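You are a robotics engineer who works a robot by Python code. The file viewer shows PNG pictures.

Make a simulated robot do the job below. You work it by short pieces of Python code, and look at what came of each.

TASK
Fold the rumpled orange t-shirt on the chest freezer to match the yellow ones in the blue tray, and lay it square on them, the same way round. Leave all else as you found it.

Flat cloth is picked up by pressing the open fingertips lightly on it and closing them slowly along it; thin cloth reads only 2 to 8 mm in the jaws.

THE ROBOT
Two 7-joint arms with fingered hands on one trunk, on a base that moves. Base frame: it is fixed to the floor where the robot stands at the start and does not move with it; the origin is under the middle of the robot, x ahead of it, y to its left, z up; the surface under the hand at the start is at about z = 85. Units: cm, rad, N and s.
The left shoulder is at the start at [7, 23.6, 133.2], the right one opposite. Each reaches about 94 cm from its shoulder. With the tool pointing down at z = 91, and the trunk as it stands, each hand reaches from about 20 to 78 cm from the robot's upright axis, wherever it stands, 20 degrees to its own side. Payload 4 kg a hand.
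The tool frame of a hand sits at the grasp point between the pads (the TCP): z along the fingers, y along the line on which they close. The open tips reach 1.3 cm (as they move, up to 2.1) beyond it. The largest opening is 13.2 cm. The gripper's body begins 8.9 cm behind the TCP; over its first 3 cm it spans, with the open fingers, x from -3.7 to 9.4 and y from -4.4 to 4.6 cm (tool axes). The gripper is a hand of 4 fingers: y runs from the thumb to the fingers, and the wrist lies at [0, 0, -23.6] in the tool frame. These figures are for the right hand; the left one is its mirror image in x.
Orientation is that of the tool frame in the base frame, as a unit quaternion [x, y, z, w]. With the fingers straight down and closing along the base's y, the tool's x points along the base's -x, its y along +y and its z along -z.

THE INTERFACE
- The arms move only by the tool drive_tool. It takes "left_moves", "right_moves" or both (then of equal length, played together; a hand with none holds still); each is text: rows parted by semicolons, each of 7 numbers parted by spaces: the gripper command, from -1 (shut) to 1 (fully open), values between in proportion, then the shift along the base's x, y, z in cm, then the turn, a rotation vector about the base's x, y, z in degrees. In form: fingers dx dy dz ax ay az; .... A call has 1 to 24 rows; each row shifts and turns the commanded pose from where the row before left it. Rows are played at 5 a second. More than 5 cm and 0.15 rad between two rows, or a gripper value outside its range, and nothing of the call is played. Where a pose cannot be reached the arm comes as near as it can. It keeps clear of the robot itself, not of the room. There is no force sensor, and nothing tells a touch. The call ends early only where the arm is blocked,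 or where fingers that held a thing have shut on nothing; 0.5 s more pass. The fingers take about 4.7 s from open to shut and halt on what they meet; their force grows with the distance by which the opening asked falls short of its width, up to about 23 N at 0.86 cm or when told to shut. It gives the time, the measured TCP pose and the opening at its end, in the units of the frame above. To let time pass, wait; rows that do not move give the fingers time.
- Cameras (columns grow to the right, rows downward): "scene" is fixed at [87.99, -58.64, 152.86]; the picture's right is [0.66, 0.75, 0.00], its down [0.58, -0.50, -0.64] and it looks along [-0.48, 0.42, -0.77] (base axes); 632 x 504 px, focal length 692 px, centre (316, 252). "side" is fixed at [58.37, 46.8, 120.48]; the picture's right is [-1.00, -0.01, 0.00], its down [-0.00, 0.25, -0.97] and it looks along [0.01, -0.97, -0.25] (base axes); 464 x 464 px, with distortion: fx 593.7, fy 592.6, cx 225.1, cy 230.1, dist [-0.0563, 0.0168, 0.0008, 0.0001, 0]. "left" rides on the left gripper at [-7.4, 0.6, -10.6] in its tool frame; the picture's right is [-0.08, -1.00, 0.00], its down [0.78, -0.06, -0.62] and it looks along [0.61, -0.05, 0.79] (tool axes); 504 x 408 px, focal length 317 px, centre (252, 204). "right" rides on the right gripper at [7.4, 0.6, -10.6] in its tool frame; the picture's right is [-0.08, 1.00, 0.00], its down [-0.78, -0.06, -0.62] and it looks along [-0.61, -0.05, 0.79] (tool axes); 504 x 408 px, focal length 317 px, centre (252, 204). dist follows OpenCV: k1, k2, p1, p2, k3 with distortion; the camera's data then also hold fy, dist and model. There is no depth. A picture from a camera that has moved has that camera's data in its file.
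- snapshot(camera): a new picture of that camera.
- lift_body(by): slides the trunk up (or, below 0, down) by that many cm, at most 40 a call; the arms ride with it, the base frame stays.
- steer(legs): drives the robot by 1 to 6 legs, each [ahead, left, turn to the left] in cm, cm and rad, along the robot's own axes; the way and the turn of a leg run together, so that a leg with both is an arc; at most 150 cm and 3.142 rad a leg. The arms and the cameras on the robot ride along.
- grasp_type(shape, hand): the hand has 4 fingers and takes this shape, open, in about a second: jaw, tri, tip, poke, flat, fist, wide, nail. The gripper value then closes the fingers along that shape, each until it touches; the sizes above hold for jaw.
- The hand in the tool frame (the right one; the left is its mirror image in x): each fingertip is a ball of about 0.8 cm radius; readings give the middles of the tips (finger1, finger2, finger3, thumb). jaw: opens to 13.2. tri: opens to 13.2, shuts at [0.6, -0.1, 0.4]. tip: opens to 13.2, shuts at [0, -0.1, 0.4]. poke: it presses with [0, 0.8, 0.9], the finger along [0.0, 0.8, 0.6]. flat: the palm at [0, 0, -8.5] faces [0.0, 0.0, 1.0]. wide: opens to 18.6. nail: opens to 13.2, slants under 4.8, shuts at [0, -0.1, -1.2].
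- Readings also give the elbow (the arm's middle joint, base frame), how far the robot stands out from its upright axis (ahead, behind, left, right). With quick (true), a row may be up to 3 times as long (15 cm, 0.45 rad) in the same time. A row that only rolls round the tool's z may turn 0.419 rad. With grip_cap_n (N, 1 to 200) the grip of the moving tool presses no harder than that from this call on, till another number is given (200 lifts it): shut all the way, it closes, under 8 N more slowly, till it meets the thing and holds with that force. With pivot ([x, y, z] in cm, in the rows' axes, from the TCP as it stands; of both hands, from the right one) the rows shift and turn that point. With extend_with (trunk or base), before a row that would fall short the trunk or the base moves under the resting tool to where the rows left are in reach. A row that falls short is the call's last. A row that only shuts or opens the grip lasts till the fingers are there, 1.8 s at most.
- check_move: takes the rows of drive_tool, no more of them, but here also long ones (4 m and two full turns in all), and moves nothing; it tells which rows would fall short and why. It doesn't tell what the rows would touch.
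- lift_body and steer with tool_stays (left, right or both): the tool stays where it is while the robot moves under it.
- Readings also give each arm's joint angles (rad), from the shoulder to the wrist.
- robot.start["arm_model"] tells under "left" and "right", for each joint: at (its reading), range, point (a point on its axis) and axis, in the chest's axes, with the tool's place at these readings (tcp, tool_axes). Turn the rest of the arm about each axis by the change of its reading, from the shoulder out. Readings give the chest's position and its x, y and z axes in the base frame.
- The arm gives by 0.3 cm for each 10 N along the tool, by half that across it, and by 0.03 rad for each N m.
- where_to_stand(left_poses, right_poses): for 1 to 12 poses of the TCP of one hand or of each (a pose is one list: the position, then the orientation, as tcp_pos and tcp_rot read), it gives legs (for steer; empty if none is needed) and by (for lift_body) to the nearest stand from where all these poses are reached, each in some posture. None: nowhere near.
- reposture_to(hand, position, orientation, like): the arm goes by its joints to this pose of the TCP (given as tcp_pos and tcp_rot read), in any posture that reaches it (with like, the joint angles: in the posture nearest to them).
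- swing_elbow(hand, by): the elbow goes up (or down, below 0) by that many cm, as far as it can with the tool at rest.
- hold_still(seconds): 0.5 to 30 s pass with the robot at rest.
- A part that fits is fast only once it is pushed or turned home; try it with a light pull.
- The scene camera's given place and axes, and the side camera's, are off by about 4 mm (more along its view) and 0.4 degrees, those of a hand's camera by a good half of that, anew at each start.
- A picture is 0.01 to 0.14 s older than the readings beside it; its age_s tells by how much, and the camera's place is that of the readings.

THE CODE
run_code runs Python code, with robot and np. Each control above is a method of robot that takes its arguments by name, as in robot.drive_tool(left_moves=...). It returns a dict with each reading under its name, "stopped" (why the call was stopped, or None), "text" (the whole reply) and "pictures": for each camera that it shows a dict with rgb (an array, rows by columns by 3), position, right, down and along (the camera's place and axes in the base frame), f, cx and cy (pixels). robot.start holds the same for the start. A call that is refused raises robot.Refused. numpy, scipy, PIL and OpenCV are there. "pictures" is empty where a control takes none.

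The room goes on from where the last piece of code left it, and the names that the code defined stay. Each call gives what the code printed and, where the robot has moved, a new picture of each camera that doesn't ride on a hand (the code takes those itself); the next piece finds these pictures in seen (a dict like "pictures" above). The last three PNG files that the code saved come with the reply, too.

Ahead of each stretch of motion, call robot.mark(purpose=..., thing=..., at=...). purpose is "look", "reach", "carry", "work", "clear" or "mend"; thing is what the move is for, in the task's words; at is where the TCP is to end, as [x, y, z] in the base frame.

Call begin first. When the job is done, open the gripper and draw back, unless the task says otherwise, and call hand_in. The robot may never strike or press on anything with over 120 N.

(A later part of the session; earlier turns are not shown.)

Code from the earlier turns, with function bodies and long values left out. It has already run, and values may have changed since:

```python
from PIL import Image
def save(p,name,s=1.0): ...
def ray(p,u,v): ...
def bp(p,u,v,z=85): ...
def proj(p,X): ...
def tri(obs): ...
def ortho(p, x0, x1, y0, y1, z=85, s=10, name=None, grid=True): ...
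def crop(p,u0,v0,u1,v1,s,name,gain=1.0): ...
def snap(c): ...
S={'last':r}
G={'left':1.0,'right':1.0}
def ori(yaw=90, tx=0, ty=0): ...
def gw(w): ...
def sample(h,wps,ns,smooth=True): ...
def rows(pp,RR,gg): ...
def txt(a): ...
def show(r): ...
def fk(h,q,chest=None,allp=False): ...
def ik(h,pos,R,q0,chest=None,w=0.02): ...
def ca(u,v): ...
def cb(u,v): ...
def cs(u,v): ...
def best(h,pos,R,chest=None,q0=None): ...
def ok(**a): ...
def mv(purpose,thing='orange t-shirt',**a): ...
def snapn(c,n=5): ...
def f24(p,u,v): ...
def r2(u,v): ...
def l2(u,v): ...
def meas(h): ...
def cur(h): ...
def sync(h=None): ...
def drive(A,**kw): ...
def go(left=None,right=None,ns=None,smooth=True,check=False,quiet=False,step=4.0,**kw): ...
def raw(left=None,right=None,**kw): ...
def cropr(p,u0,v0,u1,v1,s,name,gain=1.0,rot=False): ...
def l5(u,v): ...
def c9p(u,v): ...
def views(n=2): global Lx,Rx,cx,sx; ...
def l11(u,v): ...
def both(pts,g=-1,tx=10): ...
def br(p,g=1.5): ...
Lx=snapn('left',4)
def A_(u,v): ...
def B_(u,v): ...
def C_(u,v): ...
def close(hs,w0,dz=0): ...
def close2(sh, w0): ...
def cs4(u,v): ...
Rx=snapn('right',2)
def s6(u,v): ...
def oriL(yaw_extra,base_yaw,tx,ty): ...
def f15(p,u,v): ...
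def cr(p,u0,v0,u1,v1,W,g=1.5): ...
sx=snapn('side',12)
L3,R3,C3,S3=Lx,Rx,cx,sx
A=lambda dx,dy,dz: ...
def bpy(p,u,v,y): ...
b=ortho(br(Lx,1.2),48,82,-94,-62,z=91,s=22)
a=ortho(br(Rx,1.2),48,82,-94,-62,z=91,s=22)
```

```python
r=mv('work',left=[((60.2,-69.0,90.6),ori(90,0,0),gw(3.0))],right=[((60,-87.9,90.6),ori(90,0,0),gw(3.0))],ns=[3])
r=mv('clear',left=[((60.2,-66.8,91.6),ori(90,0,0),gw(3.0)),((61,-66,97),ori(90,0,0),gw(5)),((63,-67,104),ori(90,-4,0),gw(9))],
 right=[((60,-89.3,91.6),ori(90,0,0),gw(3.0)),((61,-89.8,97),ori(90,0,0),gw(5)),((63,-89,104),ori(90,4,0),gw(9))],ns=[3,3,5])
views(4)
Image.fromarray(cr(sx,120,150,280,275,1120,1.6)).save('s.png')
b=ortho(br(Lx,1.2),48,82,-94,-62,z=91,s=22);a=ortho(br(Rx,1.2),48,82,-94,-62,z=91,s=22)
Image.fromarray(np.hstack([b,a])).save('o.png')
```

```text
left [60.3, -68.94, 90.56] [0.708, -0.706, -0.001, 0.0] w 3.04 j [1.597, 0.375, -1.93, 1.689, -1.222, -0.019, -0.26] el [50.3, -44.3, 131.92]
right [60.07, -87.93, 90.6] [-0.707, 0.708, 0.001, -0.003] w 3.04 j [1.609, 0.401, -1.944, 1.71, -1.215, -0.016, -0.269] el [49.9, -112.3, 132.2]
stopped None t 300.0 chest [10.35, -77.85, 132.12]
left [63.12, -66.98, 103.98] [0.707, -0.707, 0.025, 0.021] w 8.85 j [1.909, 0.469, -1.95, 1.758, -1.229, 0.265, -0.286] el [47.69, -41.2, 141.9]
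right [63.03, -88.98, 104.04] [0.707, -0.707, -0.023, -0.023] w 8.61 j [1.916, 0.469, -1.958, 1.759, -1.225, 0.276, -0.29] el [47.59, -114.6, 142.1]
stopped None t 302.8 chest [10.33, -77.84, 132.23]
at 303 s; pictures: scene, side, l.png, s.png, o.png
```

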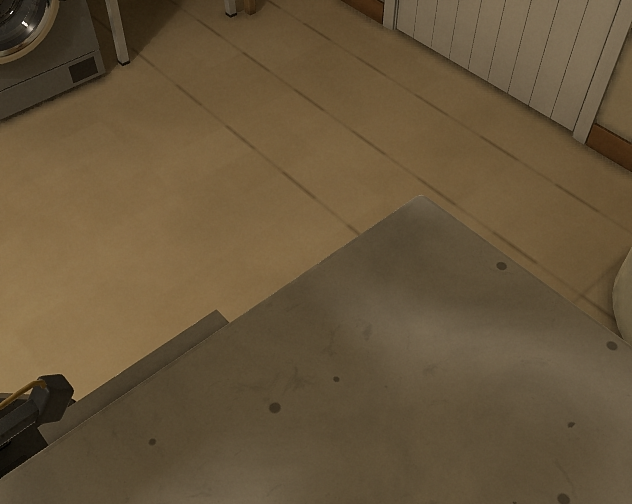

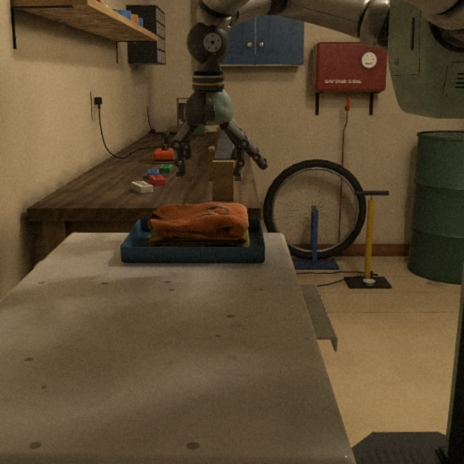

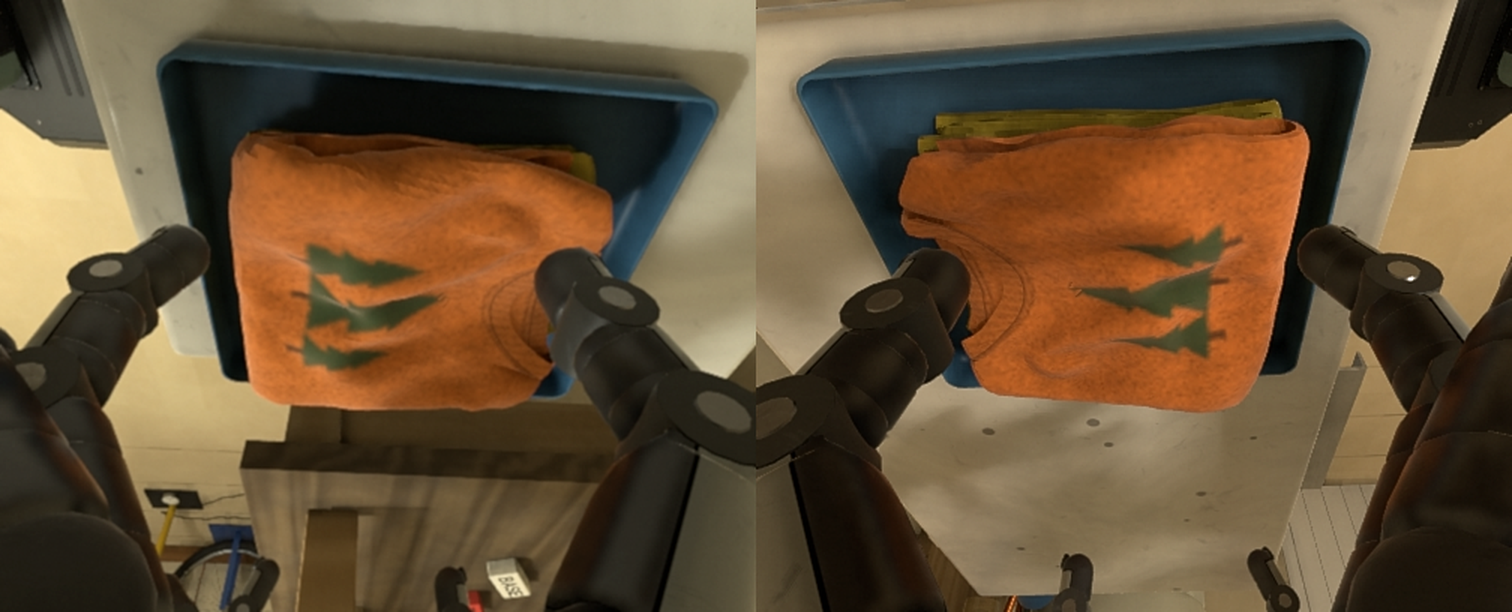

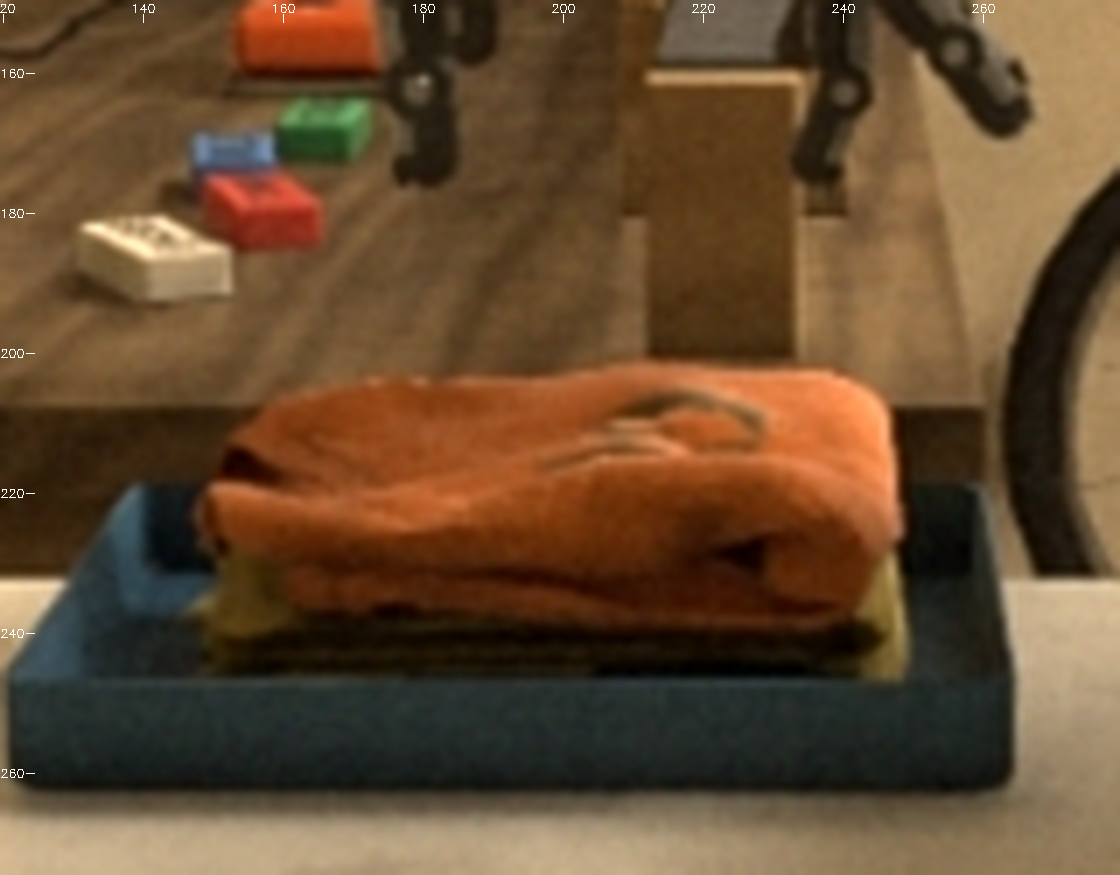

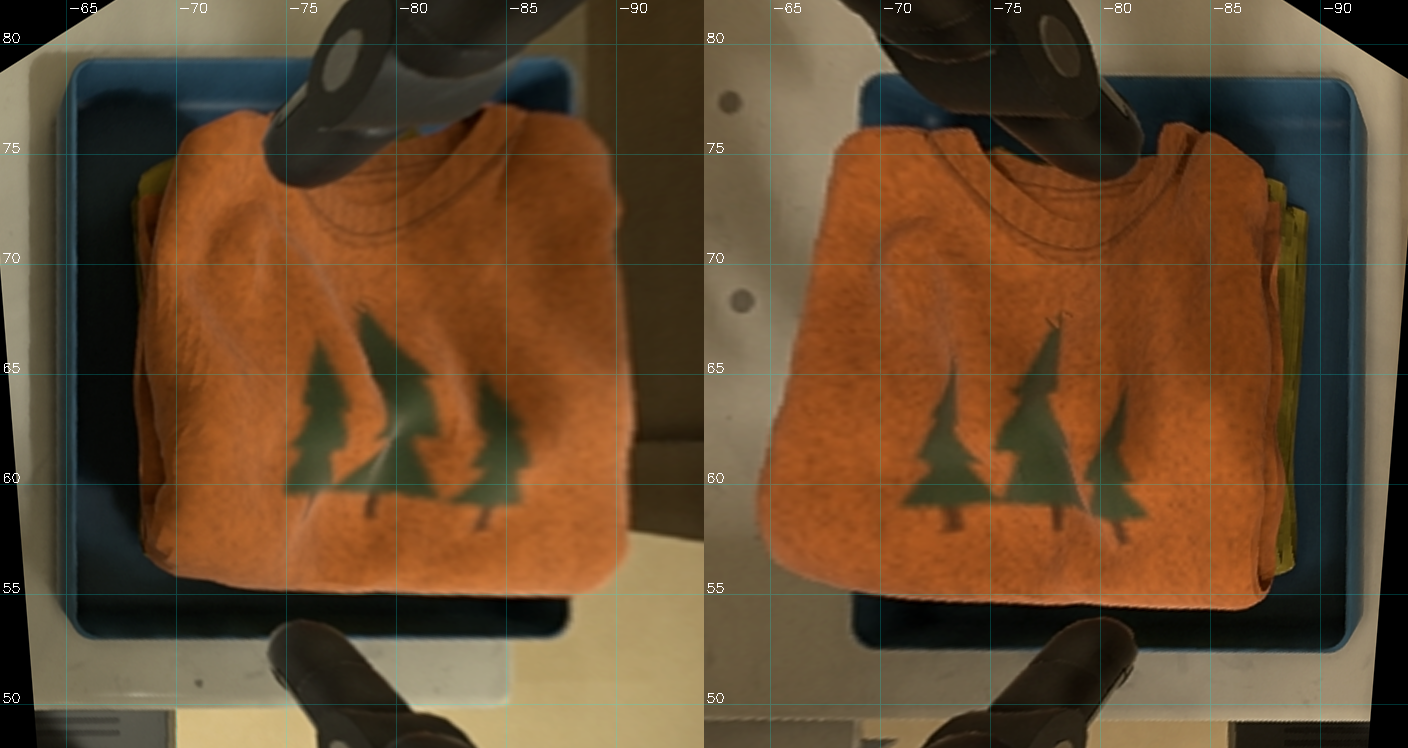

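```python
L4,R4,S4=Lx,Rx,sx
A=np.vstack([cr(Lx,130,60,430,290,1200,1.25),cr(Rx,80,50,380,290,1200,1.25)])
Image.fromarray(A).save('l.png')
Image.fromarray(np.vstack([cr(S3,110,195,280,275,1190,1.5),cr(sx,110,195,280,275,1190,1.5)])).save('s.png')
```

```text
at 303 s; pictures: l.png, s.png
```

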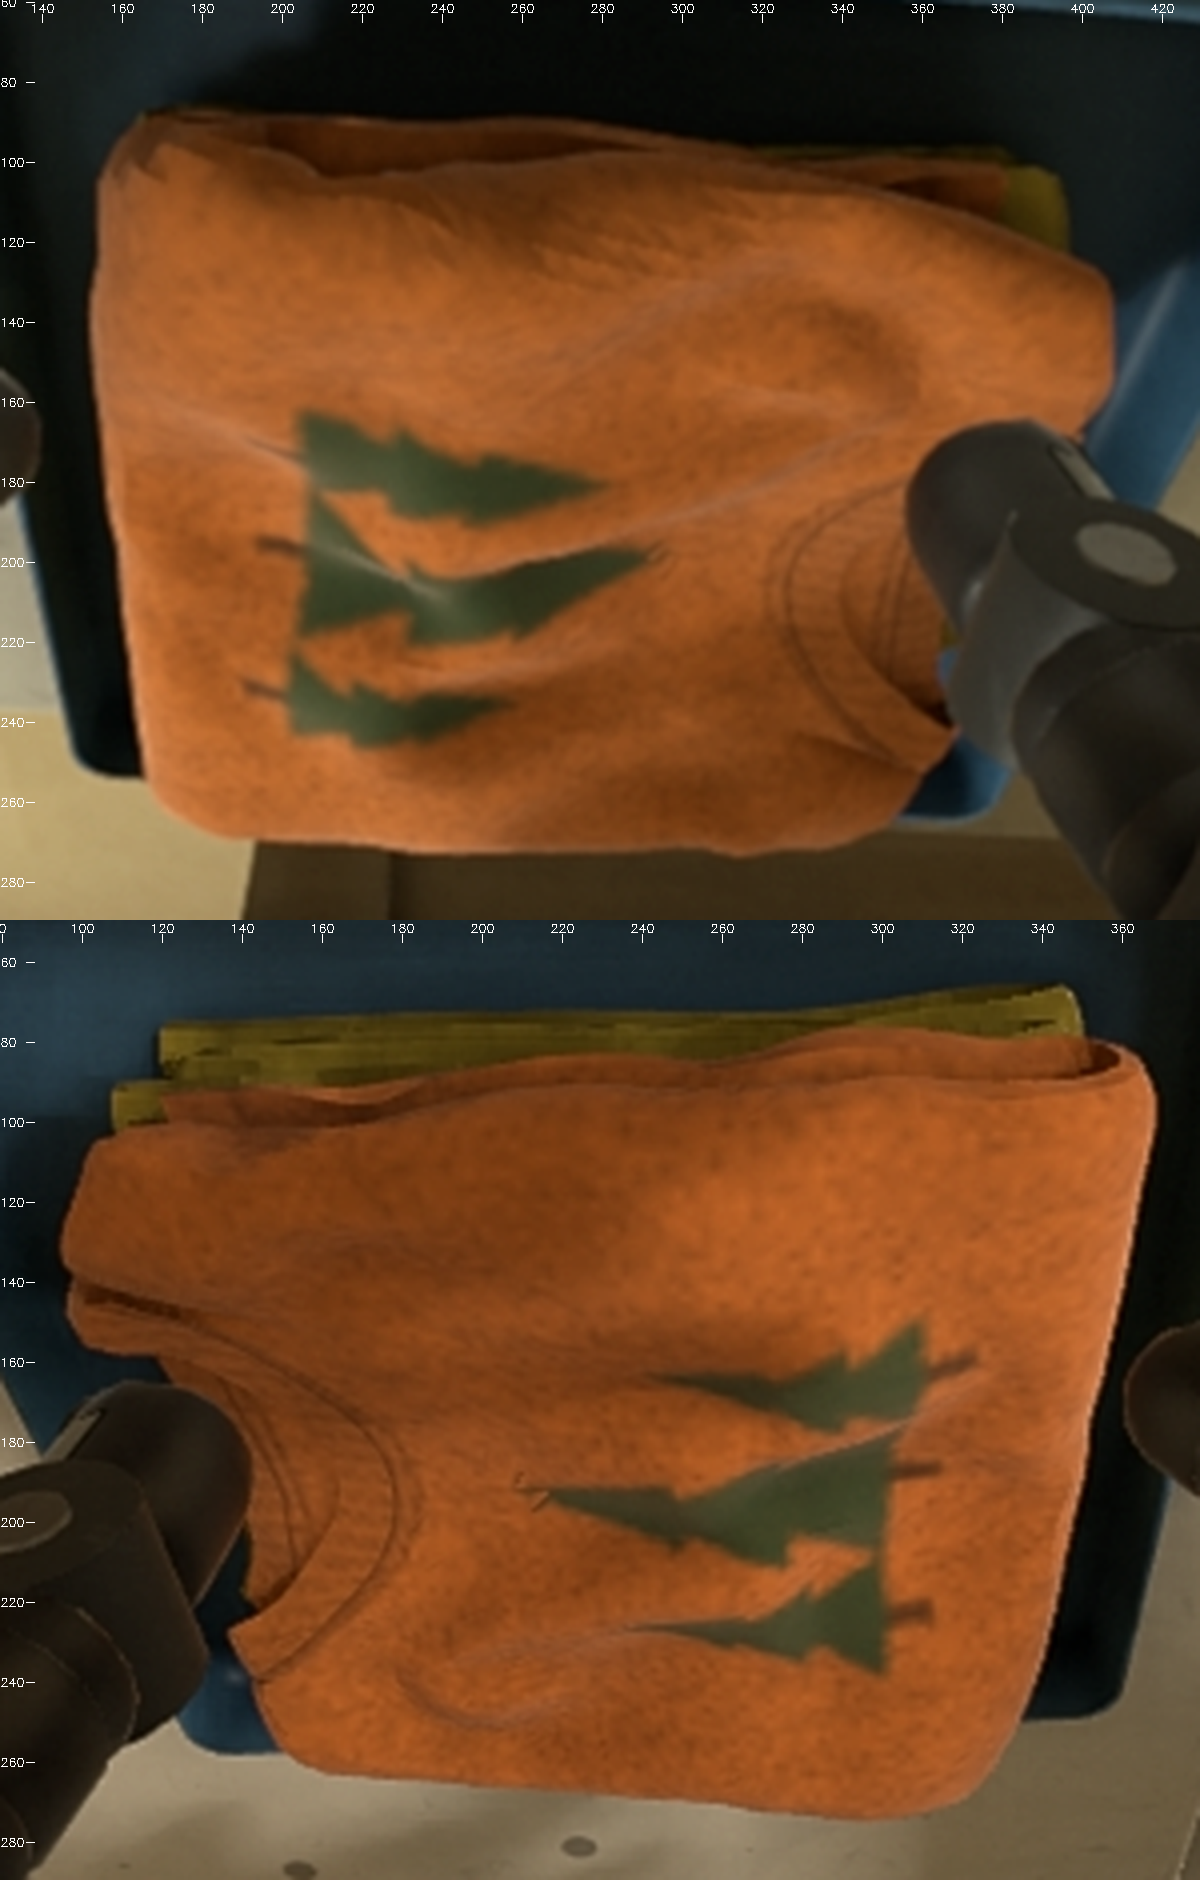

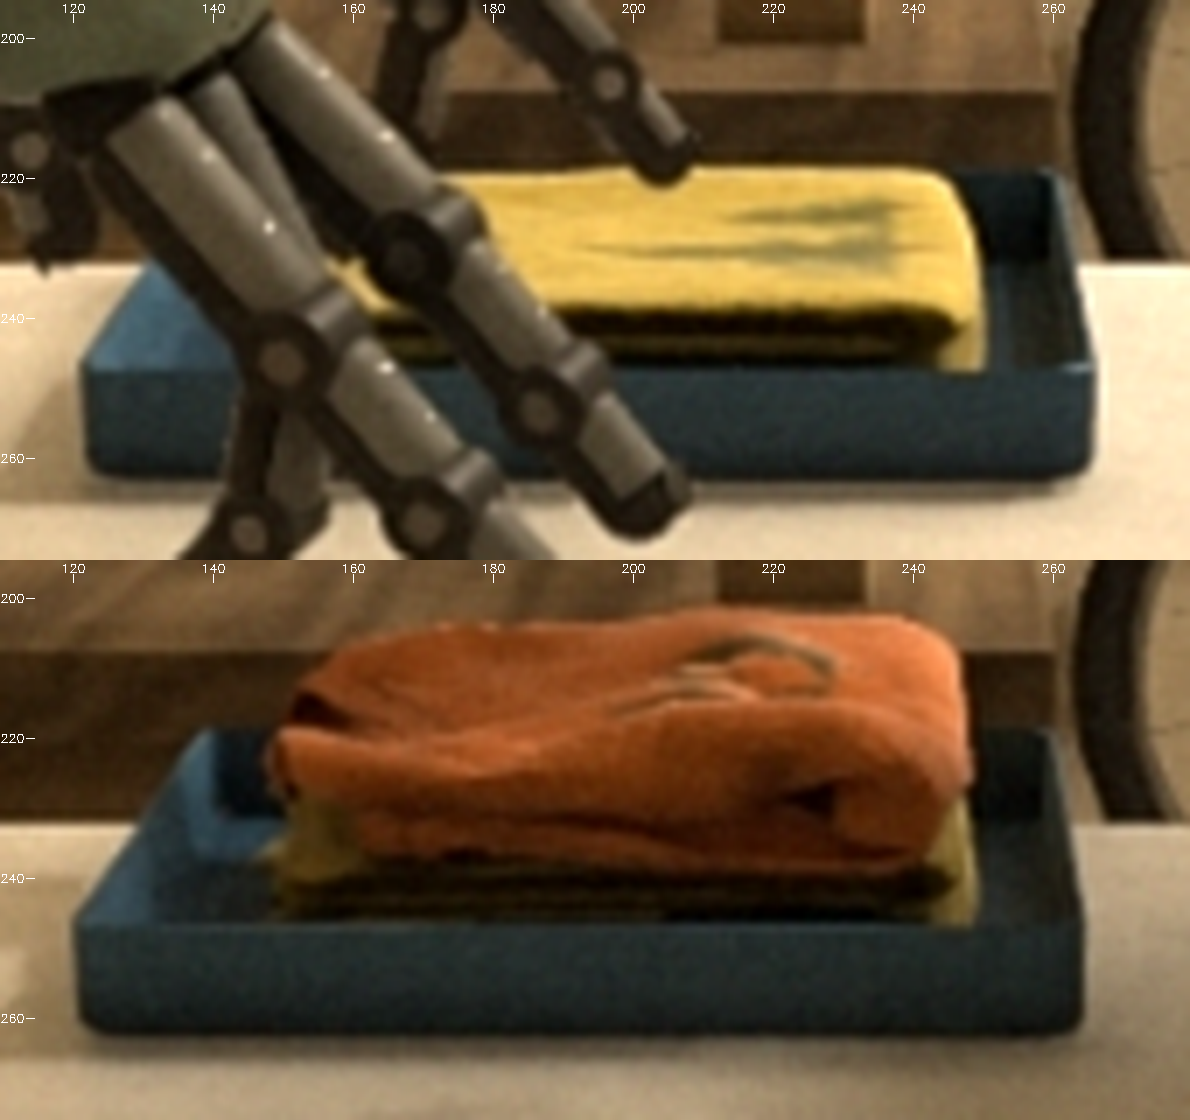

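```python
for nm,a,b in [('tree top',(294,198),(212,193)),('L tree base out',(205,162),(301,238)),('R tree base out',(202,243),(310,150)),('mid trunk',(194,195),(314,186)),('L tree top',(281,181),(240,227)),('R tree top',(258,235),(241,164)),('neck seam',(326,208),(179,195)),('R collar tip',(368,242),(101,155))]:
    print(nm,tri([(L4,*a),(R4,*b)]))
print('left edge',[bp(L4,u,v,90).round(1).tolist() for u,v in [(175,87),(220,89),(270,89),(320,98),(381,102)]])
print('right edge',[bp(R4,u,v,90.3).round(1).tolist() for u,v in [(358,80),(295,77),(230,83),(170,94),(121,94)]])
print('near',bp(L4,152,140,91.7).round(1),bp(R4,368,100,91.7).round(1),bp(R4,355,170,91.7).round(1))
print('far',bp(L4,408,140,91.5).round(1),bp(R4,95,130,91).round(1))
print('yellow',bp(L4,396,108,88.3).round(1),bp(R4,108,91,88.3).round(1),bp(R4,347,66,86.5).round(1))
print('side top',bpy(S4,228,215,-72).round(1),bpy(S4,215,201,-84).round(1))
```

```text
tree top (array([ 67.75, -78.18,  91.2 ]), [0.24, 0.24])
L tree base out (array([ 59.58, -73.44,  93.12]), [0.29, 0.29])
R tree base out (array([ 59.09, -83.39,  92.97]), [0.25, 0.25])
mid trunk (array([ 58.29, -78.47,  91.37]), [0.25, 0.25])
L tree top (array([ 65.67, -75.02,  92.81]), [0.52, 0.52])
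R tree top (array([ 64.62, -82.17,  92.54]), [0.27, 0.27])
neck seam (array([ 70.76, -78.63,  91.8 ]), [0.32, 0.32])
R collar tip (array([ 76.39, -83.25,  91.57]), [0.35, 0.35])
left edge [[57.3, -68.8, 90.0], [60.8, -68.7, 90.0], [64.6, -68.4, 90.0], [68.6, -68.8, 90.0], [73.5, -68.8, 90.0]]
right edge [[55.1, -87.5, 90.3], [59.8, -88.1, 90.3], [64.6, -88.0, 90.3], [69.3, -87.5, 90.3], [73.1, -87.8, 90.3]]
near [ 55.5 -72.6  91.7] [ 54.6 -86.5  91.7] [ 54.6 -80.2  91.7]
far [ 76.1 -71.1  91.5] [ 75.9 -85.4  91. ]
yellow [ 75.7 -69.9  88.3] [ 74.9 -87.4  88.3] [ 55.  -87.2  86.5]
side top [ 59.4 -72.   93.6] [ 62.4 -84.   94.1]
at 303 s; pictures: none, as the robot has not moved
```

```python
robot.mark(purpose='work',thing='orange t-shirt',at=[60,-84,91.4])
for h in ('left','right'):
    r=robot.grasp_type(shape='jaw',hand=h);G[h]=1.0;S['last']=r
r=mv('work',left=[((60.6,-71.8,98),ori(90,-5,0),gw(6.5)),((60.5,-72.3,94.5),ori(90,-5,0),gw(5.2)),((60.5,-72.3,91.5),ori(90,-5,0),gw(5.2))],
 right=[((60.3,-84.6,98),ori(90,5,0),gw(6.5)),((60.1,-84.1,94.5),ori(90,5,0),gw(5.2)),((60.1,-84.1,91.4),ori(90,5,0),gw(5.2))],ns=[8,4,5])
views(3);print(r['left_fingertips'],r['right_fingertips'])
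Image.fromarray(cr(sx,120,150,280,275,1120,1.6)).save('s.png')
```

```text
left [60.61, -72.36, 91.91] [0.707, -0.706, 0.033, 0.029] w 5.21 j [1.674, 0.337, -2.009, 1.698, -1.072, 0.058, -0.215] el [50.49, -45.48, 134.51]
right [60.09, -84.08, 91.7] [-0.706, 0.707, 0.029, 0.028] w 5.21 j [1.679, 0.351, -2.023, 1.719, -1.065, 0.058, -0.213] el [50.29, -110.7, 134.6]
stopped None t 308.5 chest [10.15, -77.84, 132.34]
[[-2.28, 3.4, 0.46], [0.02, 3.4, 0.54], [2.29, 3.4, 0.5], [0.05, -3.54, 0.32]] [[2.23, 3.32, 0.5], [-0.05, 3.35, 0.57], [-2.24, 3.4, 0.52], [-0.03, -3.58, 0.22]]
at 309 s; pictures: scene, side, l.png, s.png
```

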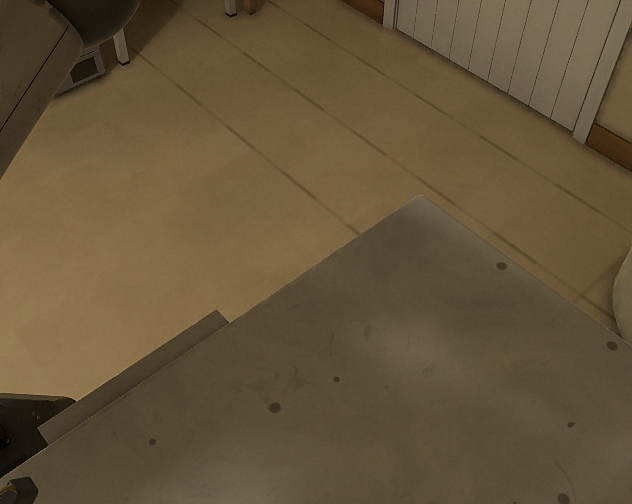

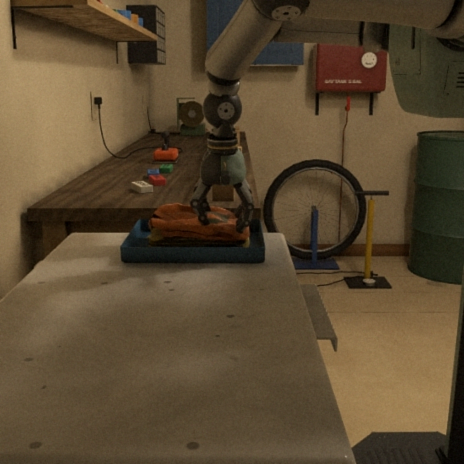

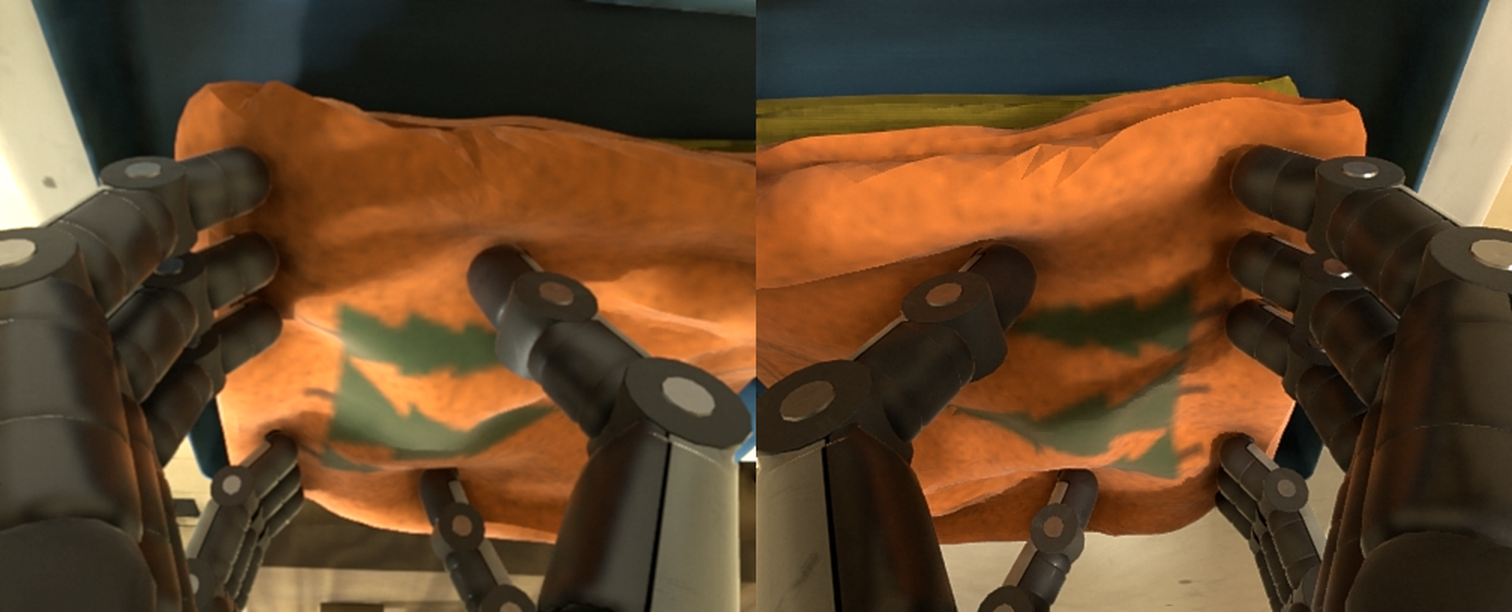

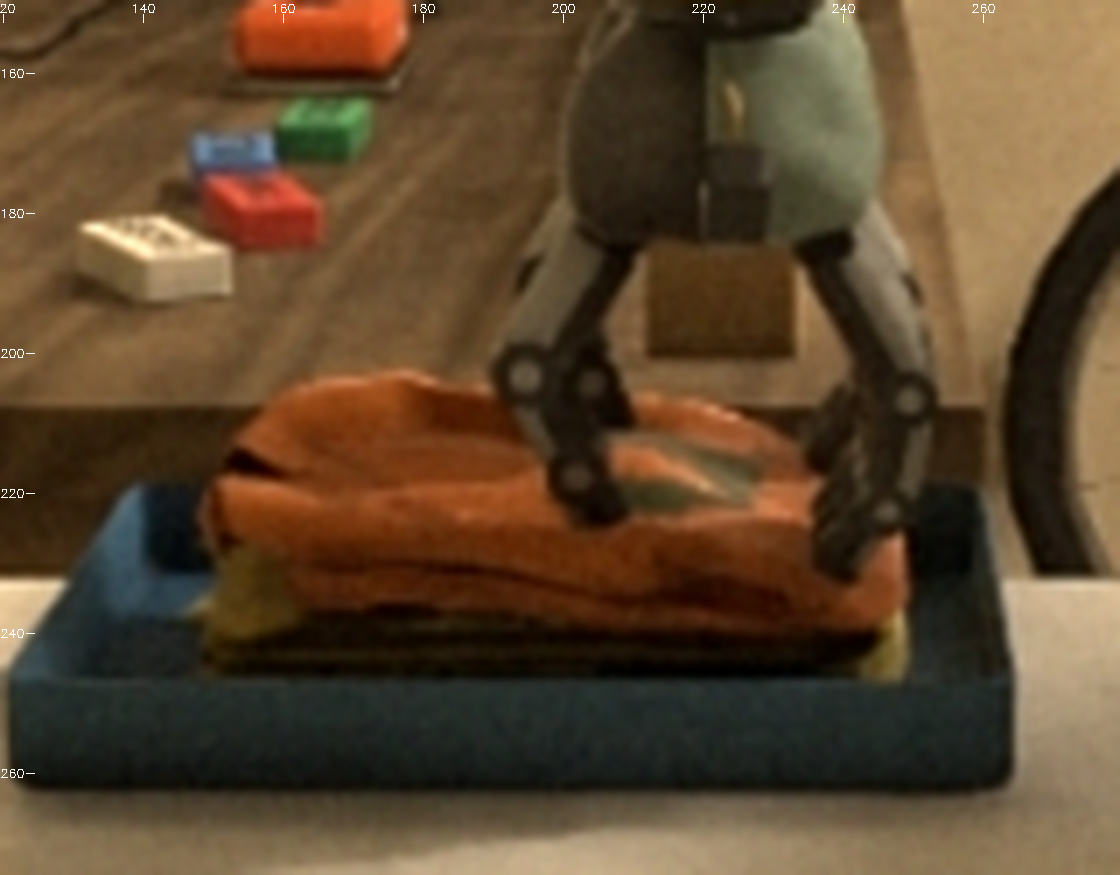

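```python
r=mv('clear',left=[((60.5,-72.2,96),ori(90,-5,0),gw(5.2)),((62,-67,105),ori(90,-4,0),gw(10))],
 right=[((60.1,-84.2,96),ori(90,5,0),gw(5.2)),((62,-89,105),ori(90,4,0),gw(10))],ns=[4,7])
views(4)
Image.fromarray(np.vstack([cr(S4,110,190,280,275,1190,1.5),cr(sx,110,190,280,275,1190,1.5)])).save('s.png')
b=ortho(br(Lx,1.2),48,82,-94,-62,z=90.3,s=22);a=ortho(br(Rx,1.2),48,82,-94,-62,z=90.3,s=22)
Image.fromarray(np.hstack([b,a])).save('o.png')
```

```text
left [62.15, -67.03, 104.97] [-0.707, 0.707, -0.023, -0.024] w 9.81 j [1.925, 0.482, -1.927, 1.794, -1.253, 0.278, -0.262] el [47.39, -40.8, 142.3]
right [62.1, -89.02, 104.99] [0.707, -0.707, -0.025, -0.022] w 9.82 j [1.937, 0.485, -1.943, 1.798, -1.243, 0.288, -0.265] el [47.2, -115.0, 142.61]
stopped None t 311.4 chest [10.36, -77.84, 132.1]
at 311 s; pictures: scene, side, l.png, s.png, o.png
```

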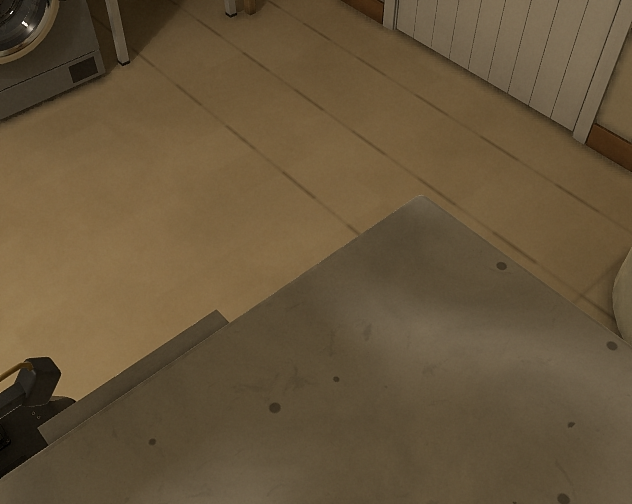

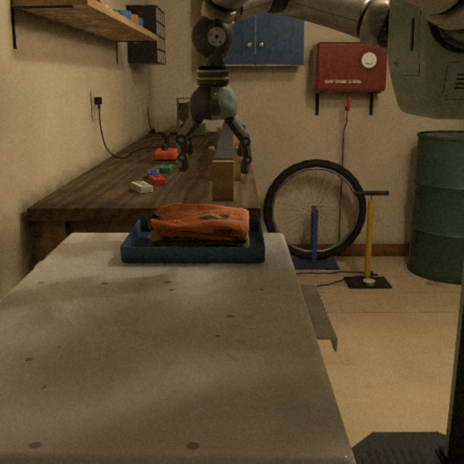

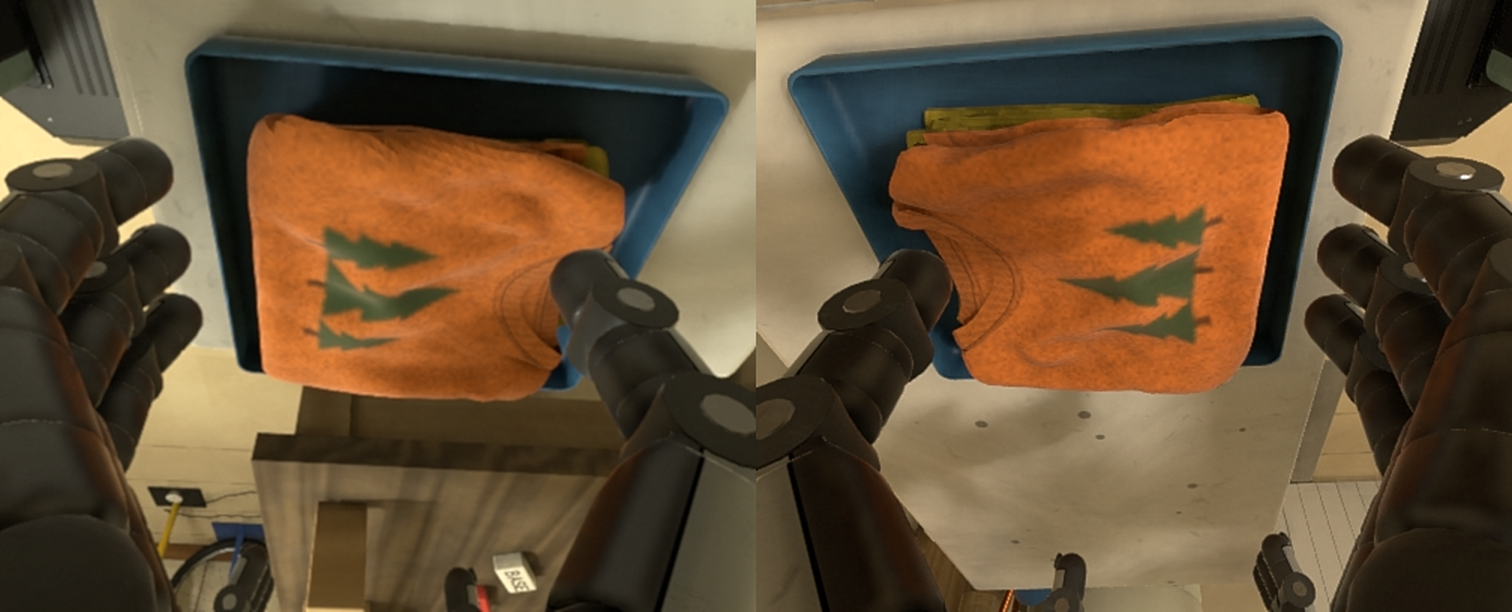

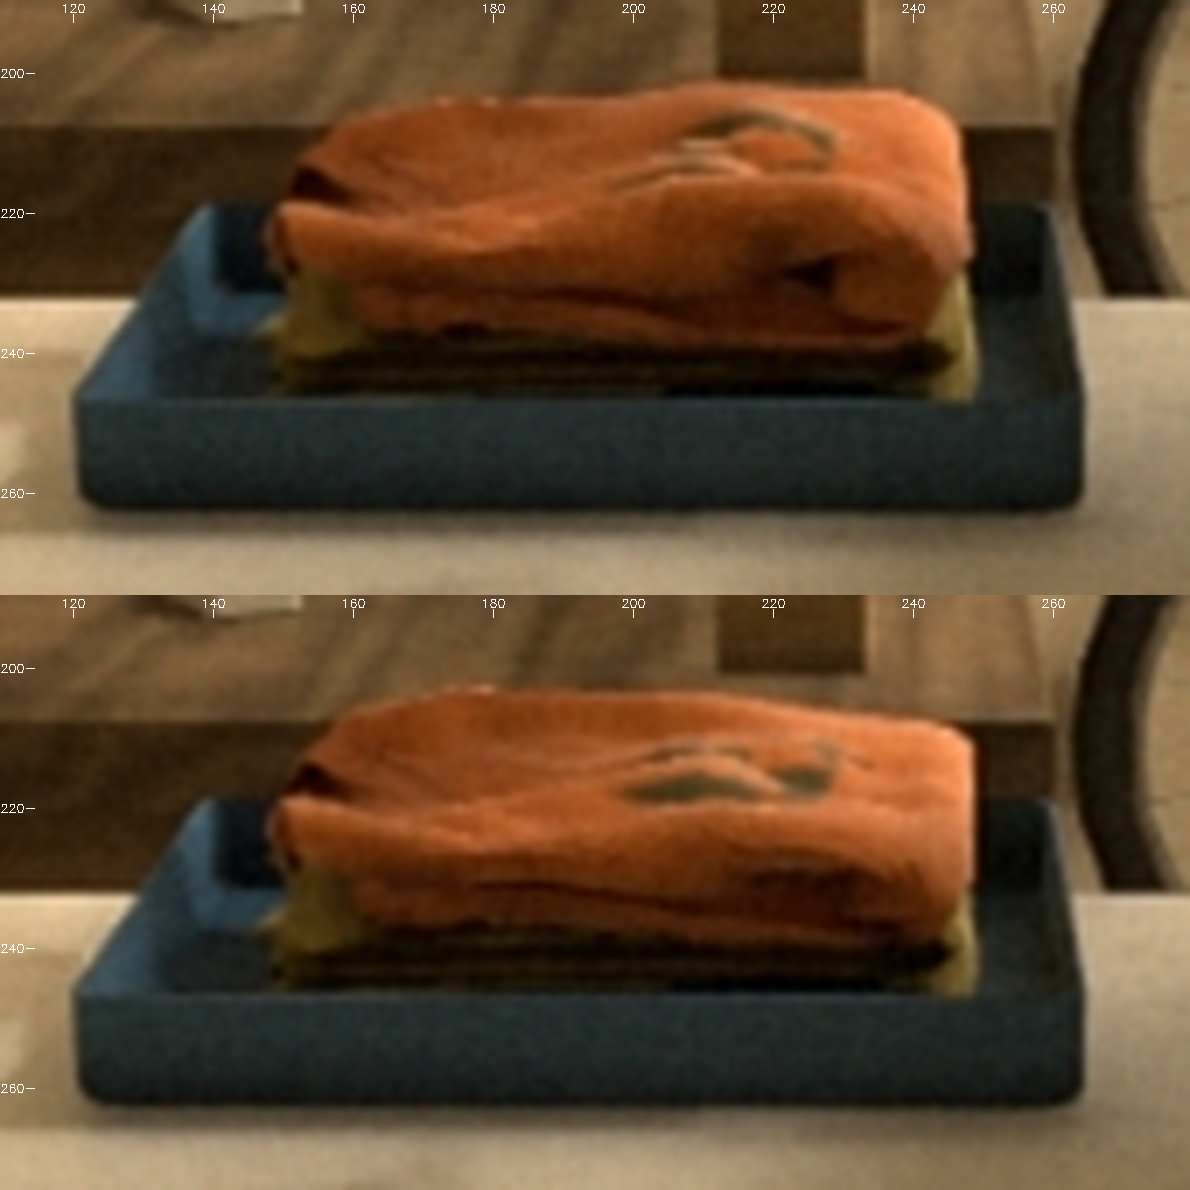

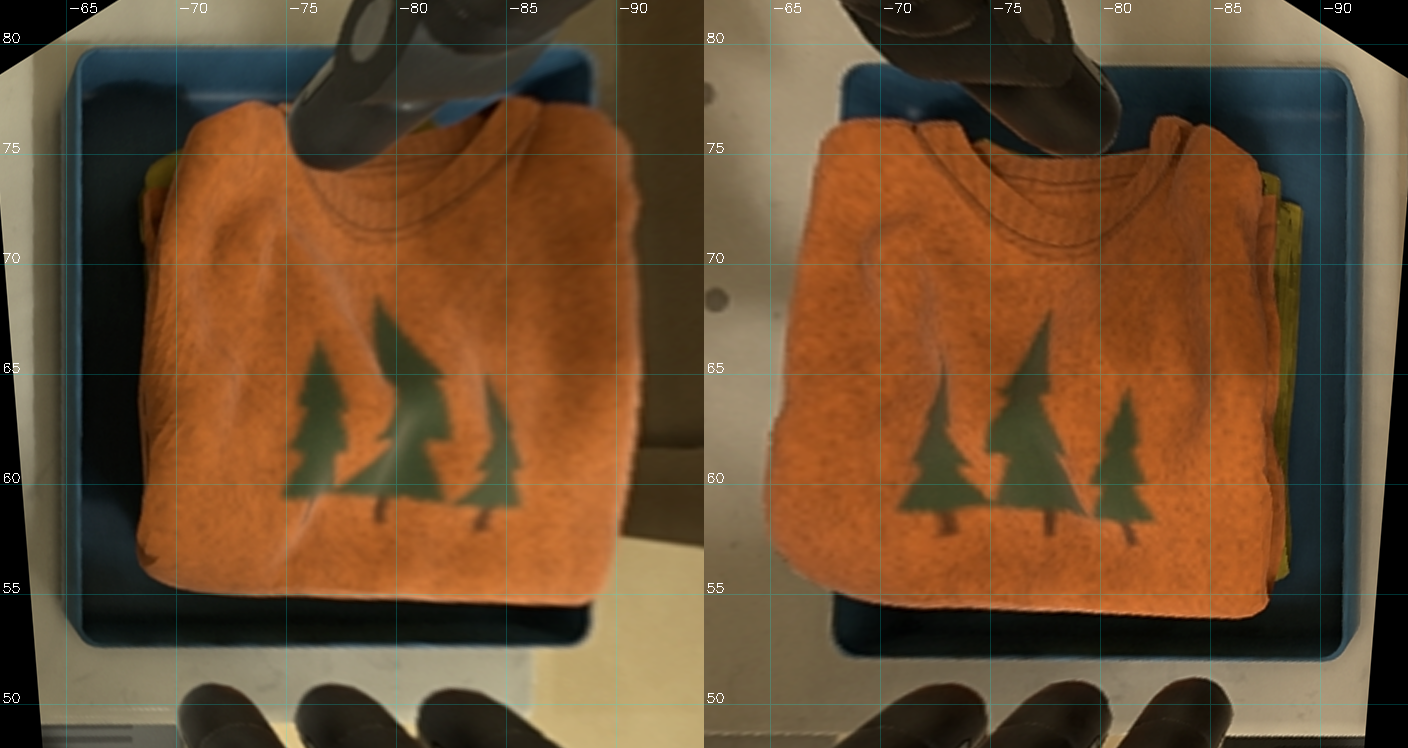

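```python
r=mv('clear',left=[((50,-62,112),ori(90,-4,0),1)],right=[((50,-94,112),ori(90,4,0),1)],ns=[7])
views(4)
Image.fromarray(cr(sx,110,170,280,275,1190,1.5)).save('s.png')
```

```text
left [50.09, -62.04, 112.05] [-0.707, 0.707, -0.024, -0.024] w 13.2 j [2.232, 0.731, -1.957, 2.293, -1.232, 0.41, -0.019] el [39.51, -33.31, 148.41]
right [50.02, -93.93, 111.95] [0.707, -0.707, -0.023, -0.021] w 13.17 j [2.238, 0.731, -1.965, 2.293, -1.232, 0.41, -0.024] el [39.4, -122.48, 148.49]
stopped None t 313.2 chest [10.13, -77.87, 132.18]
at 313 s; pictures: scene, side, l.png, s.png
```

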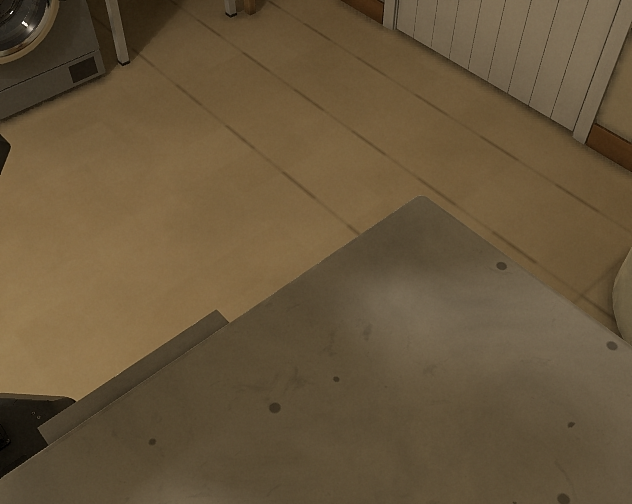

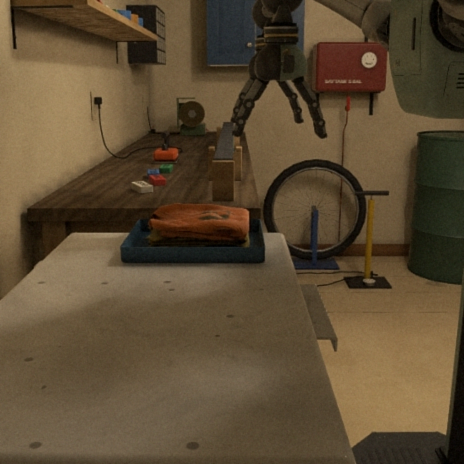

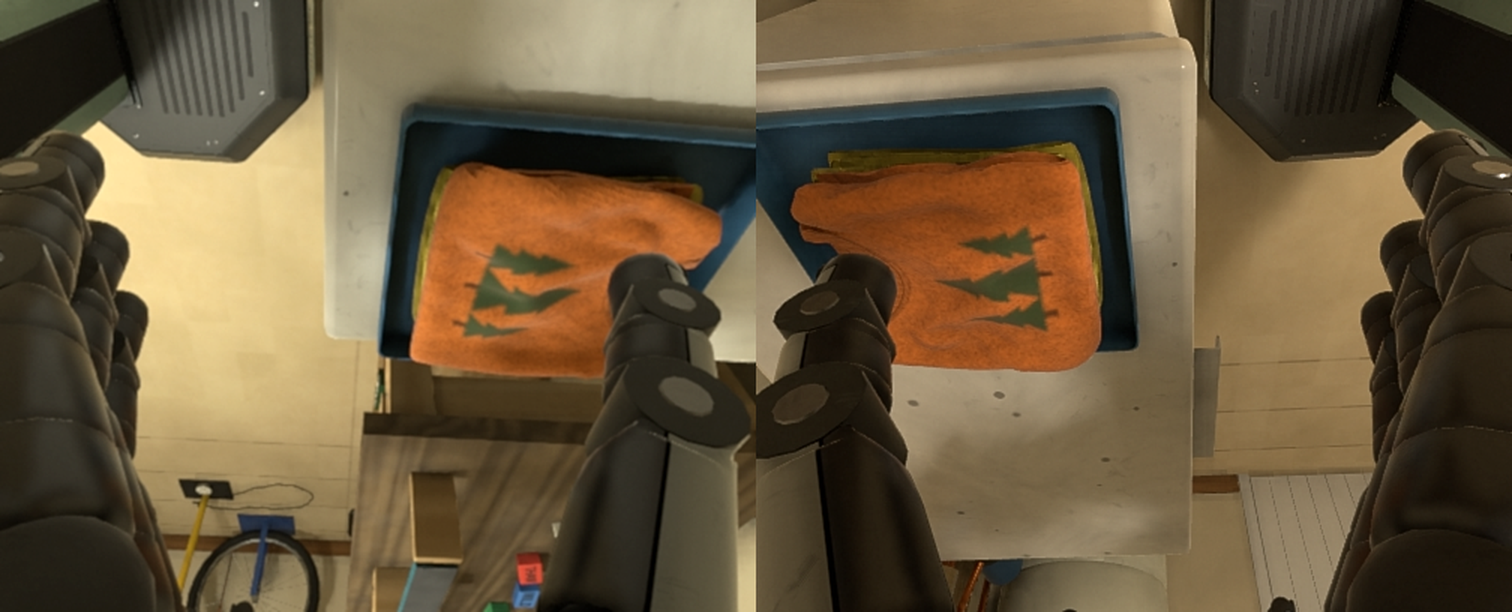

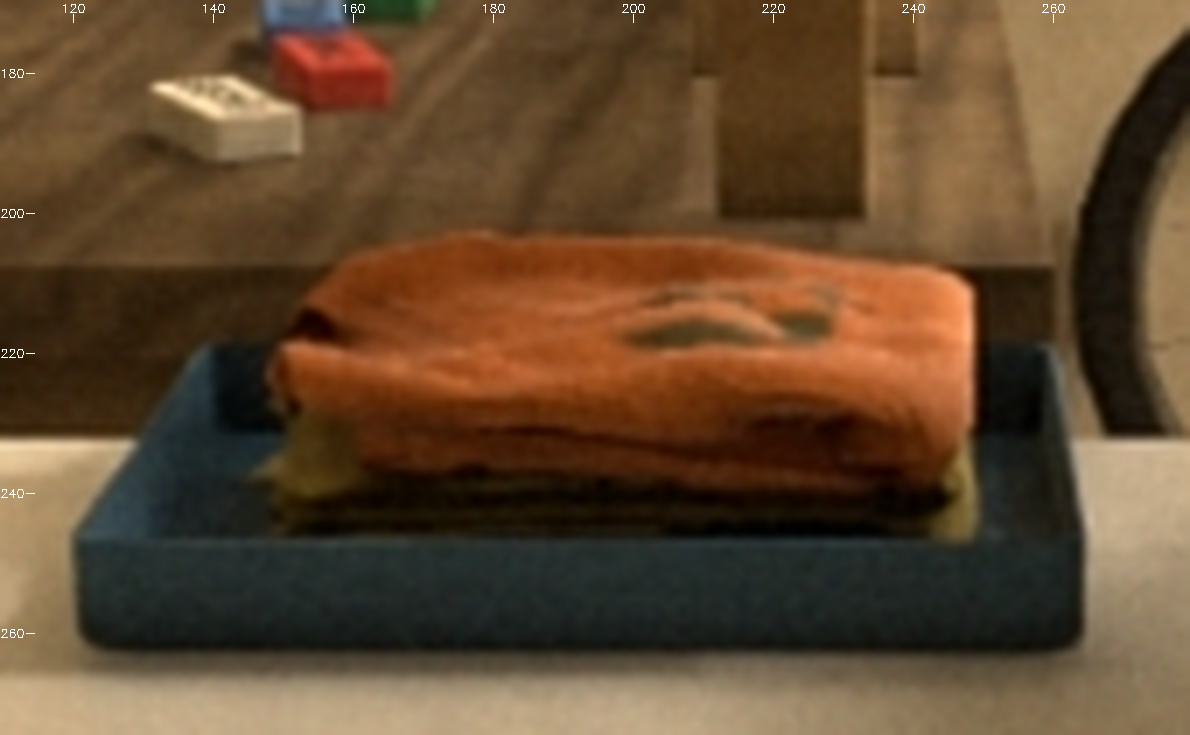

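Request:
hand_in()

```text
Handed in.
```

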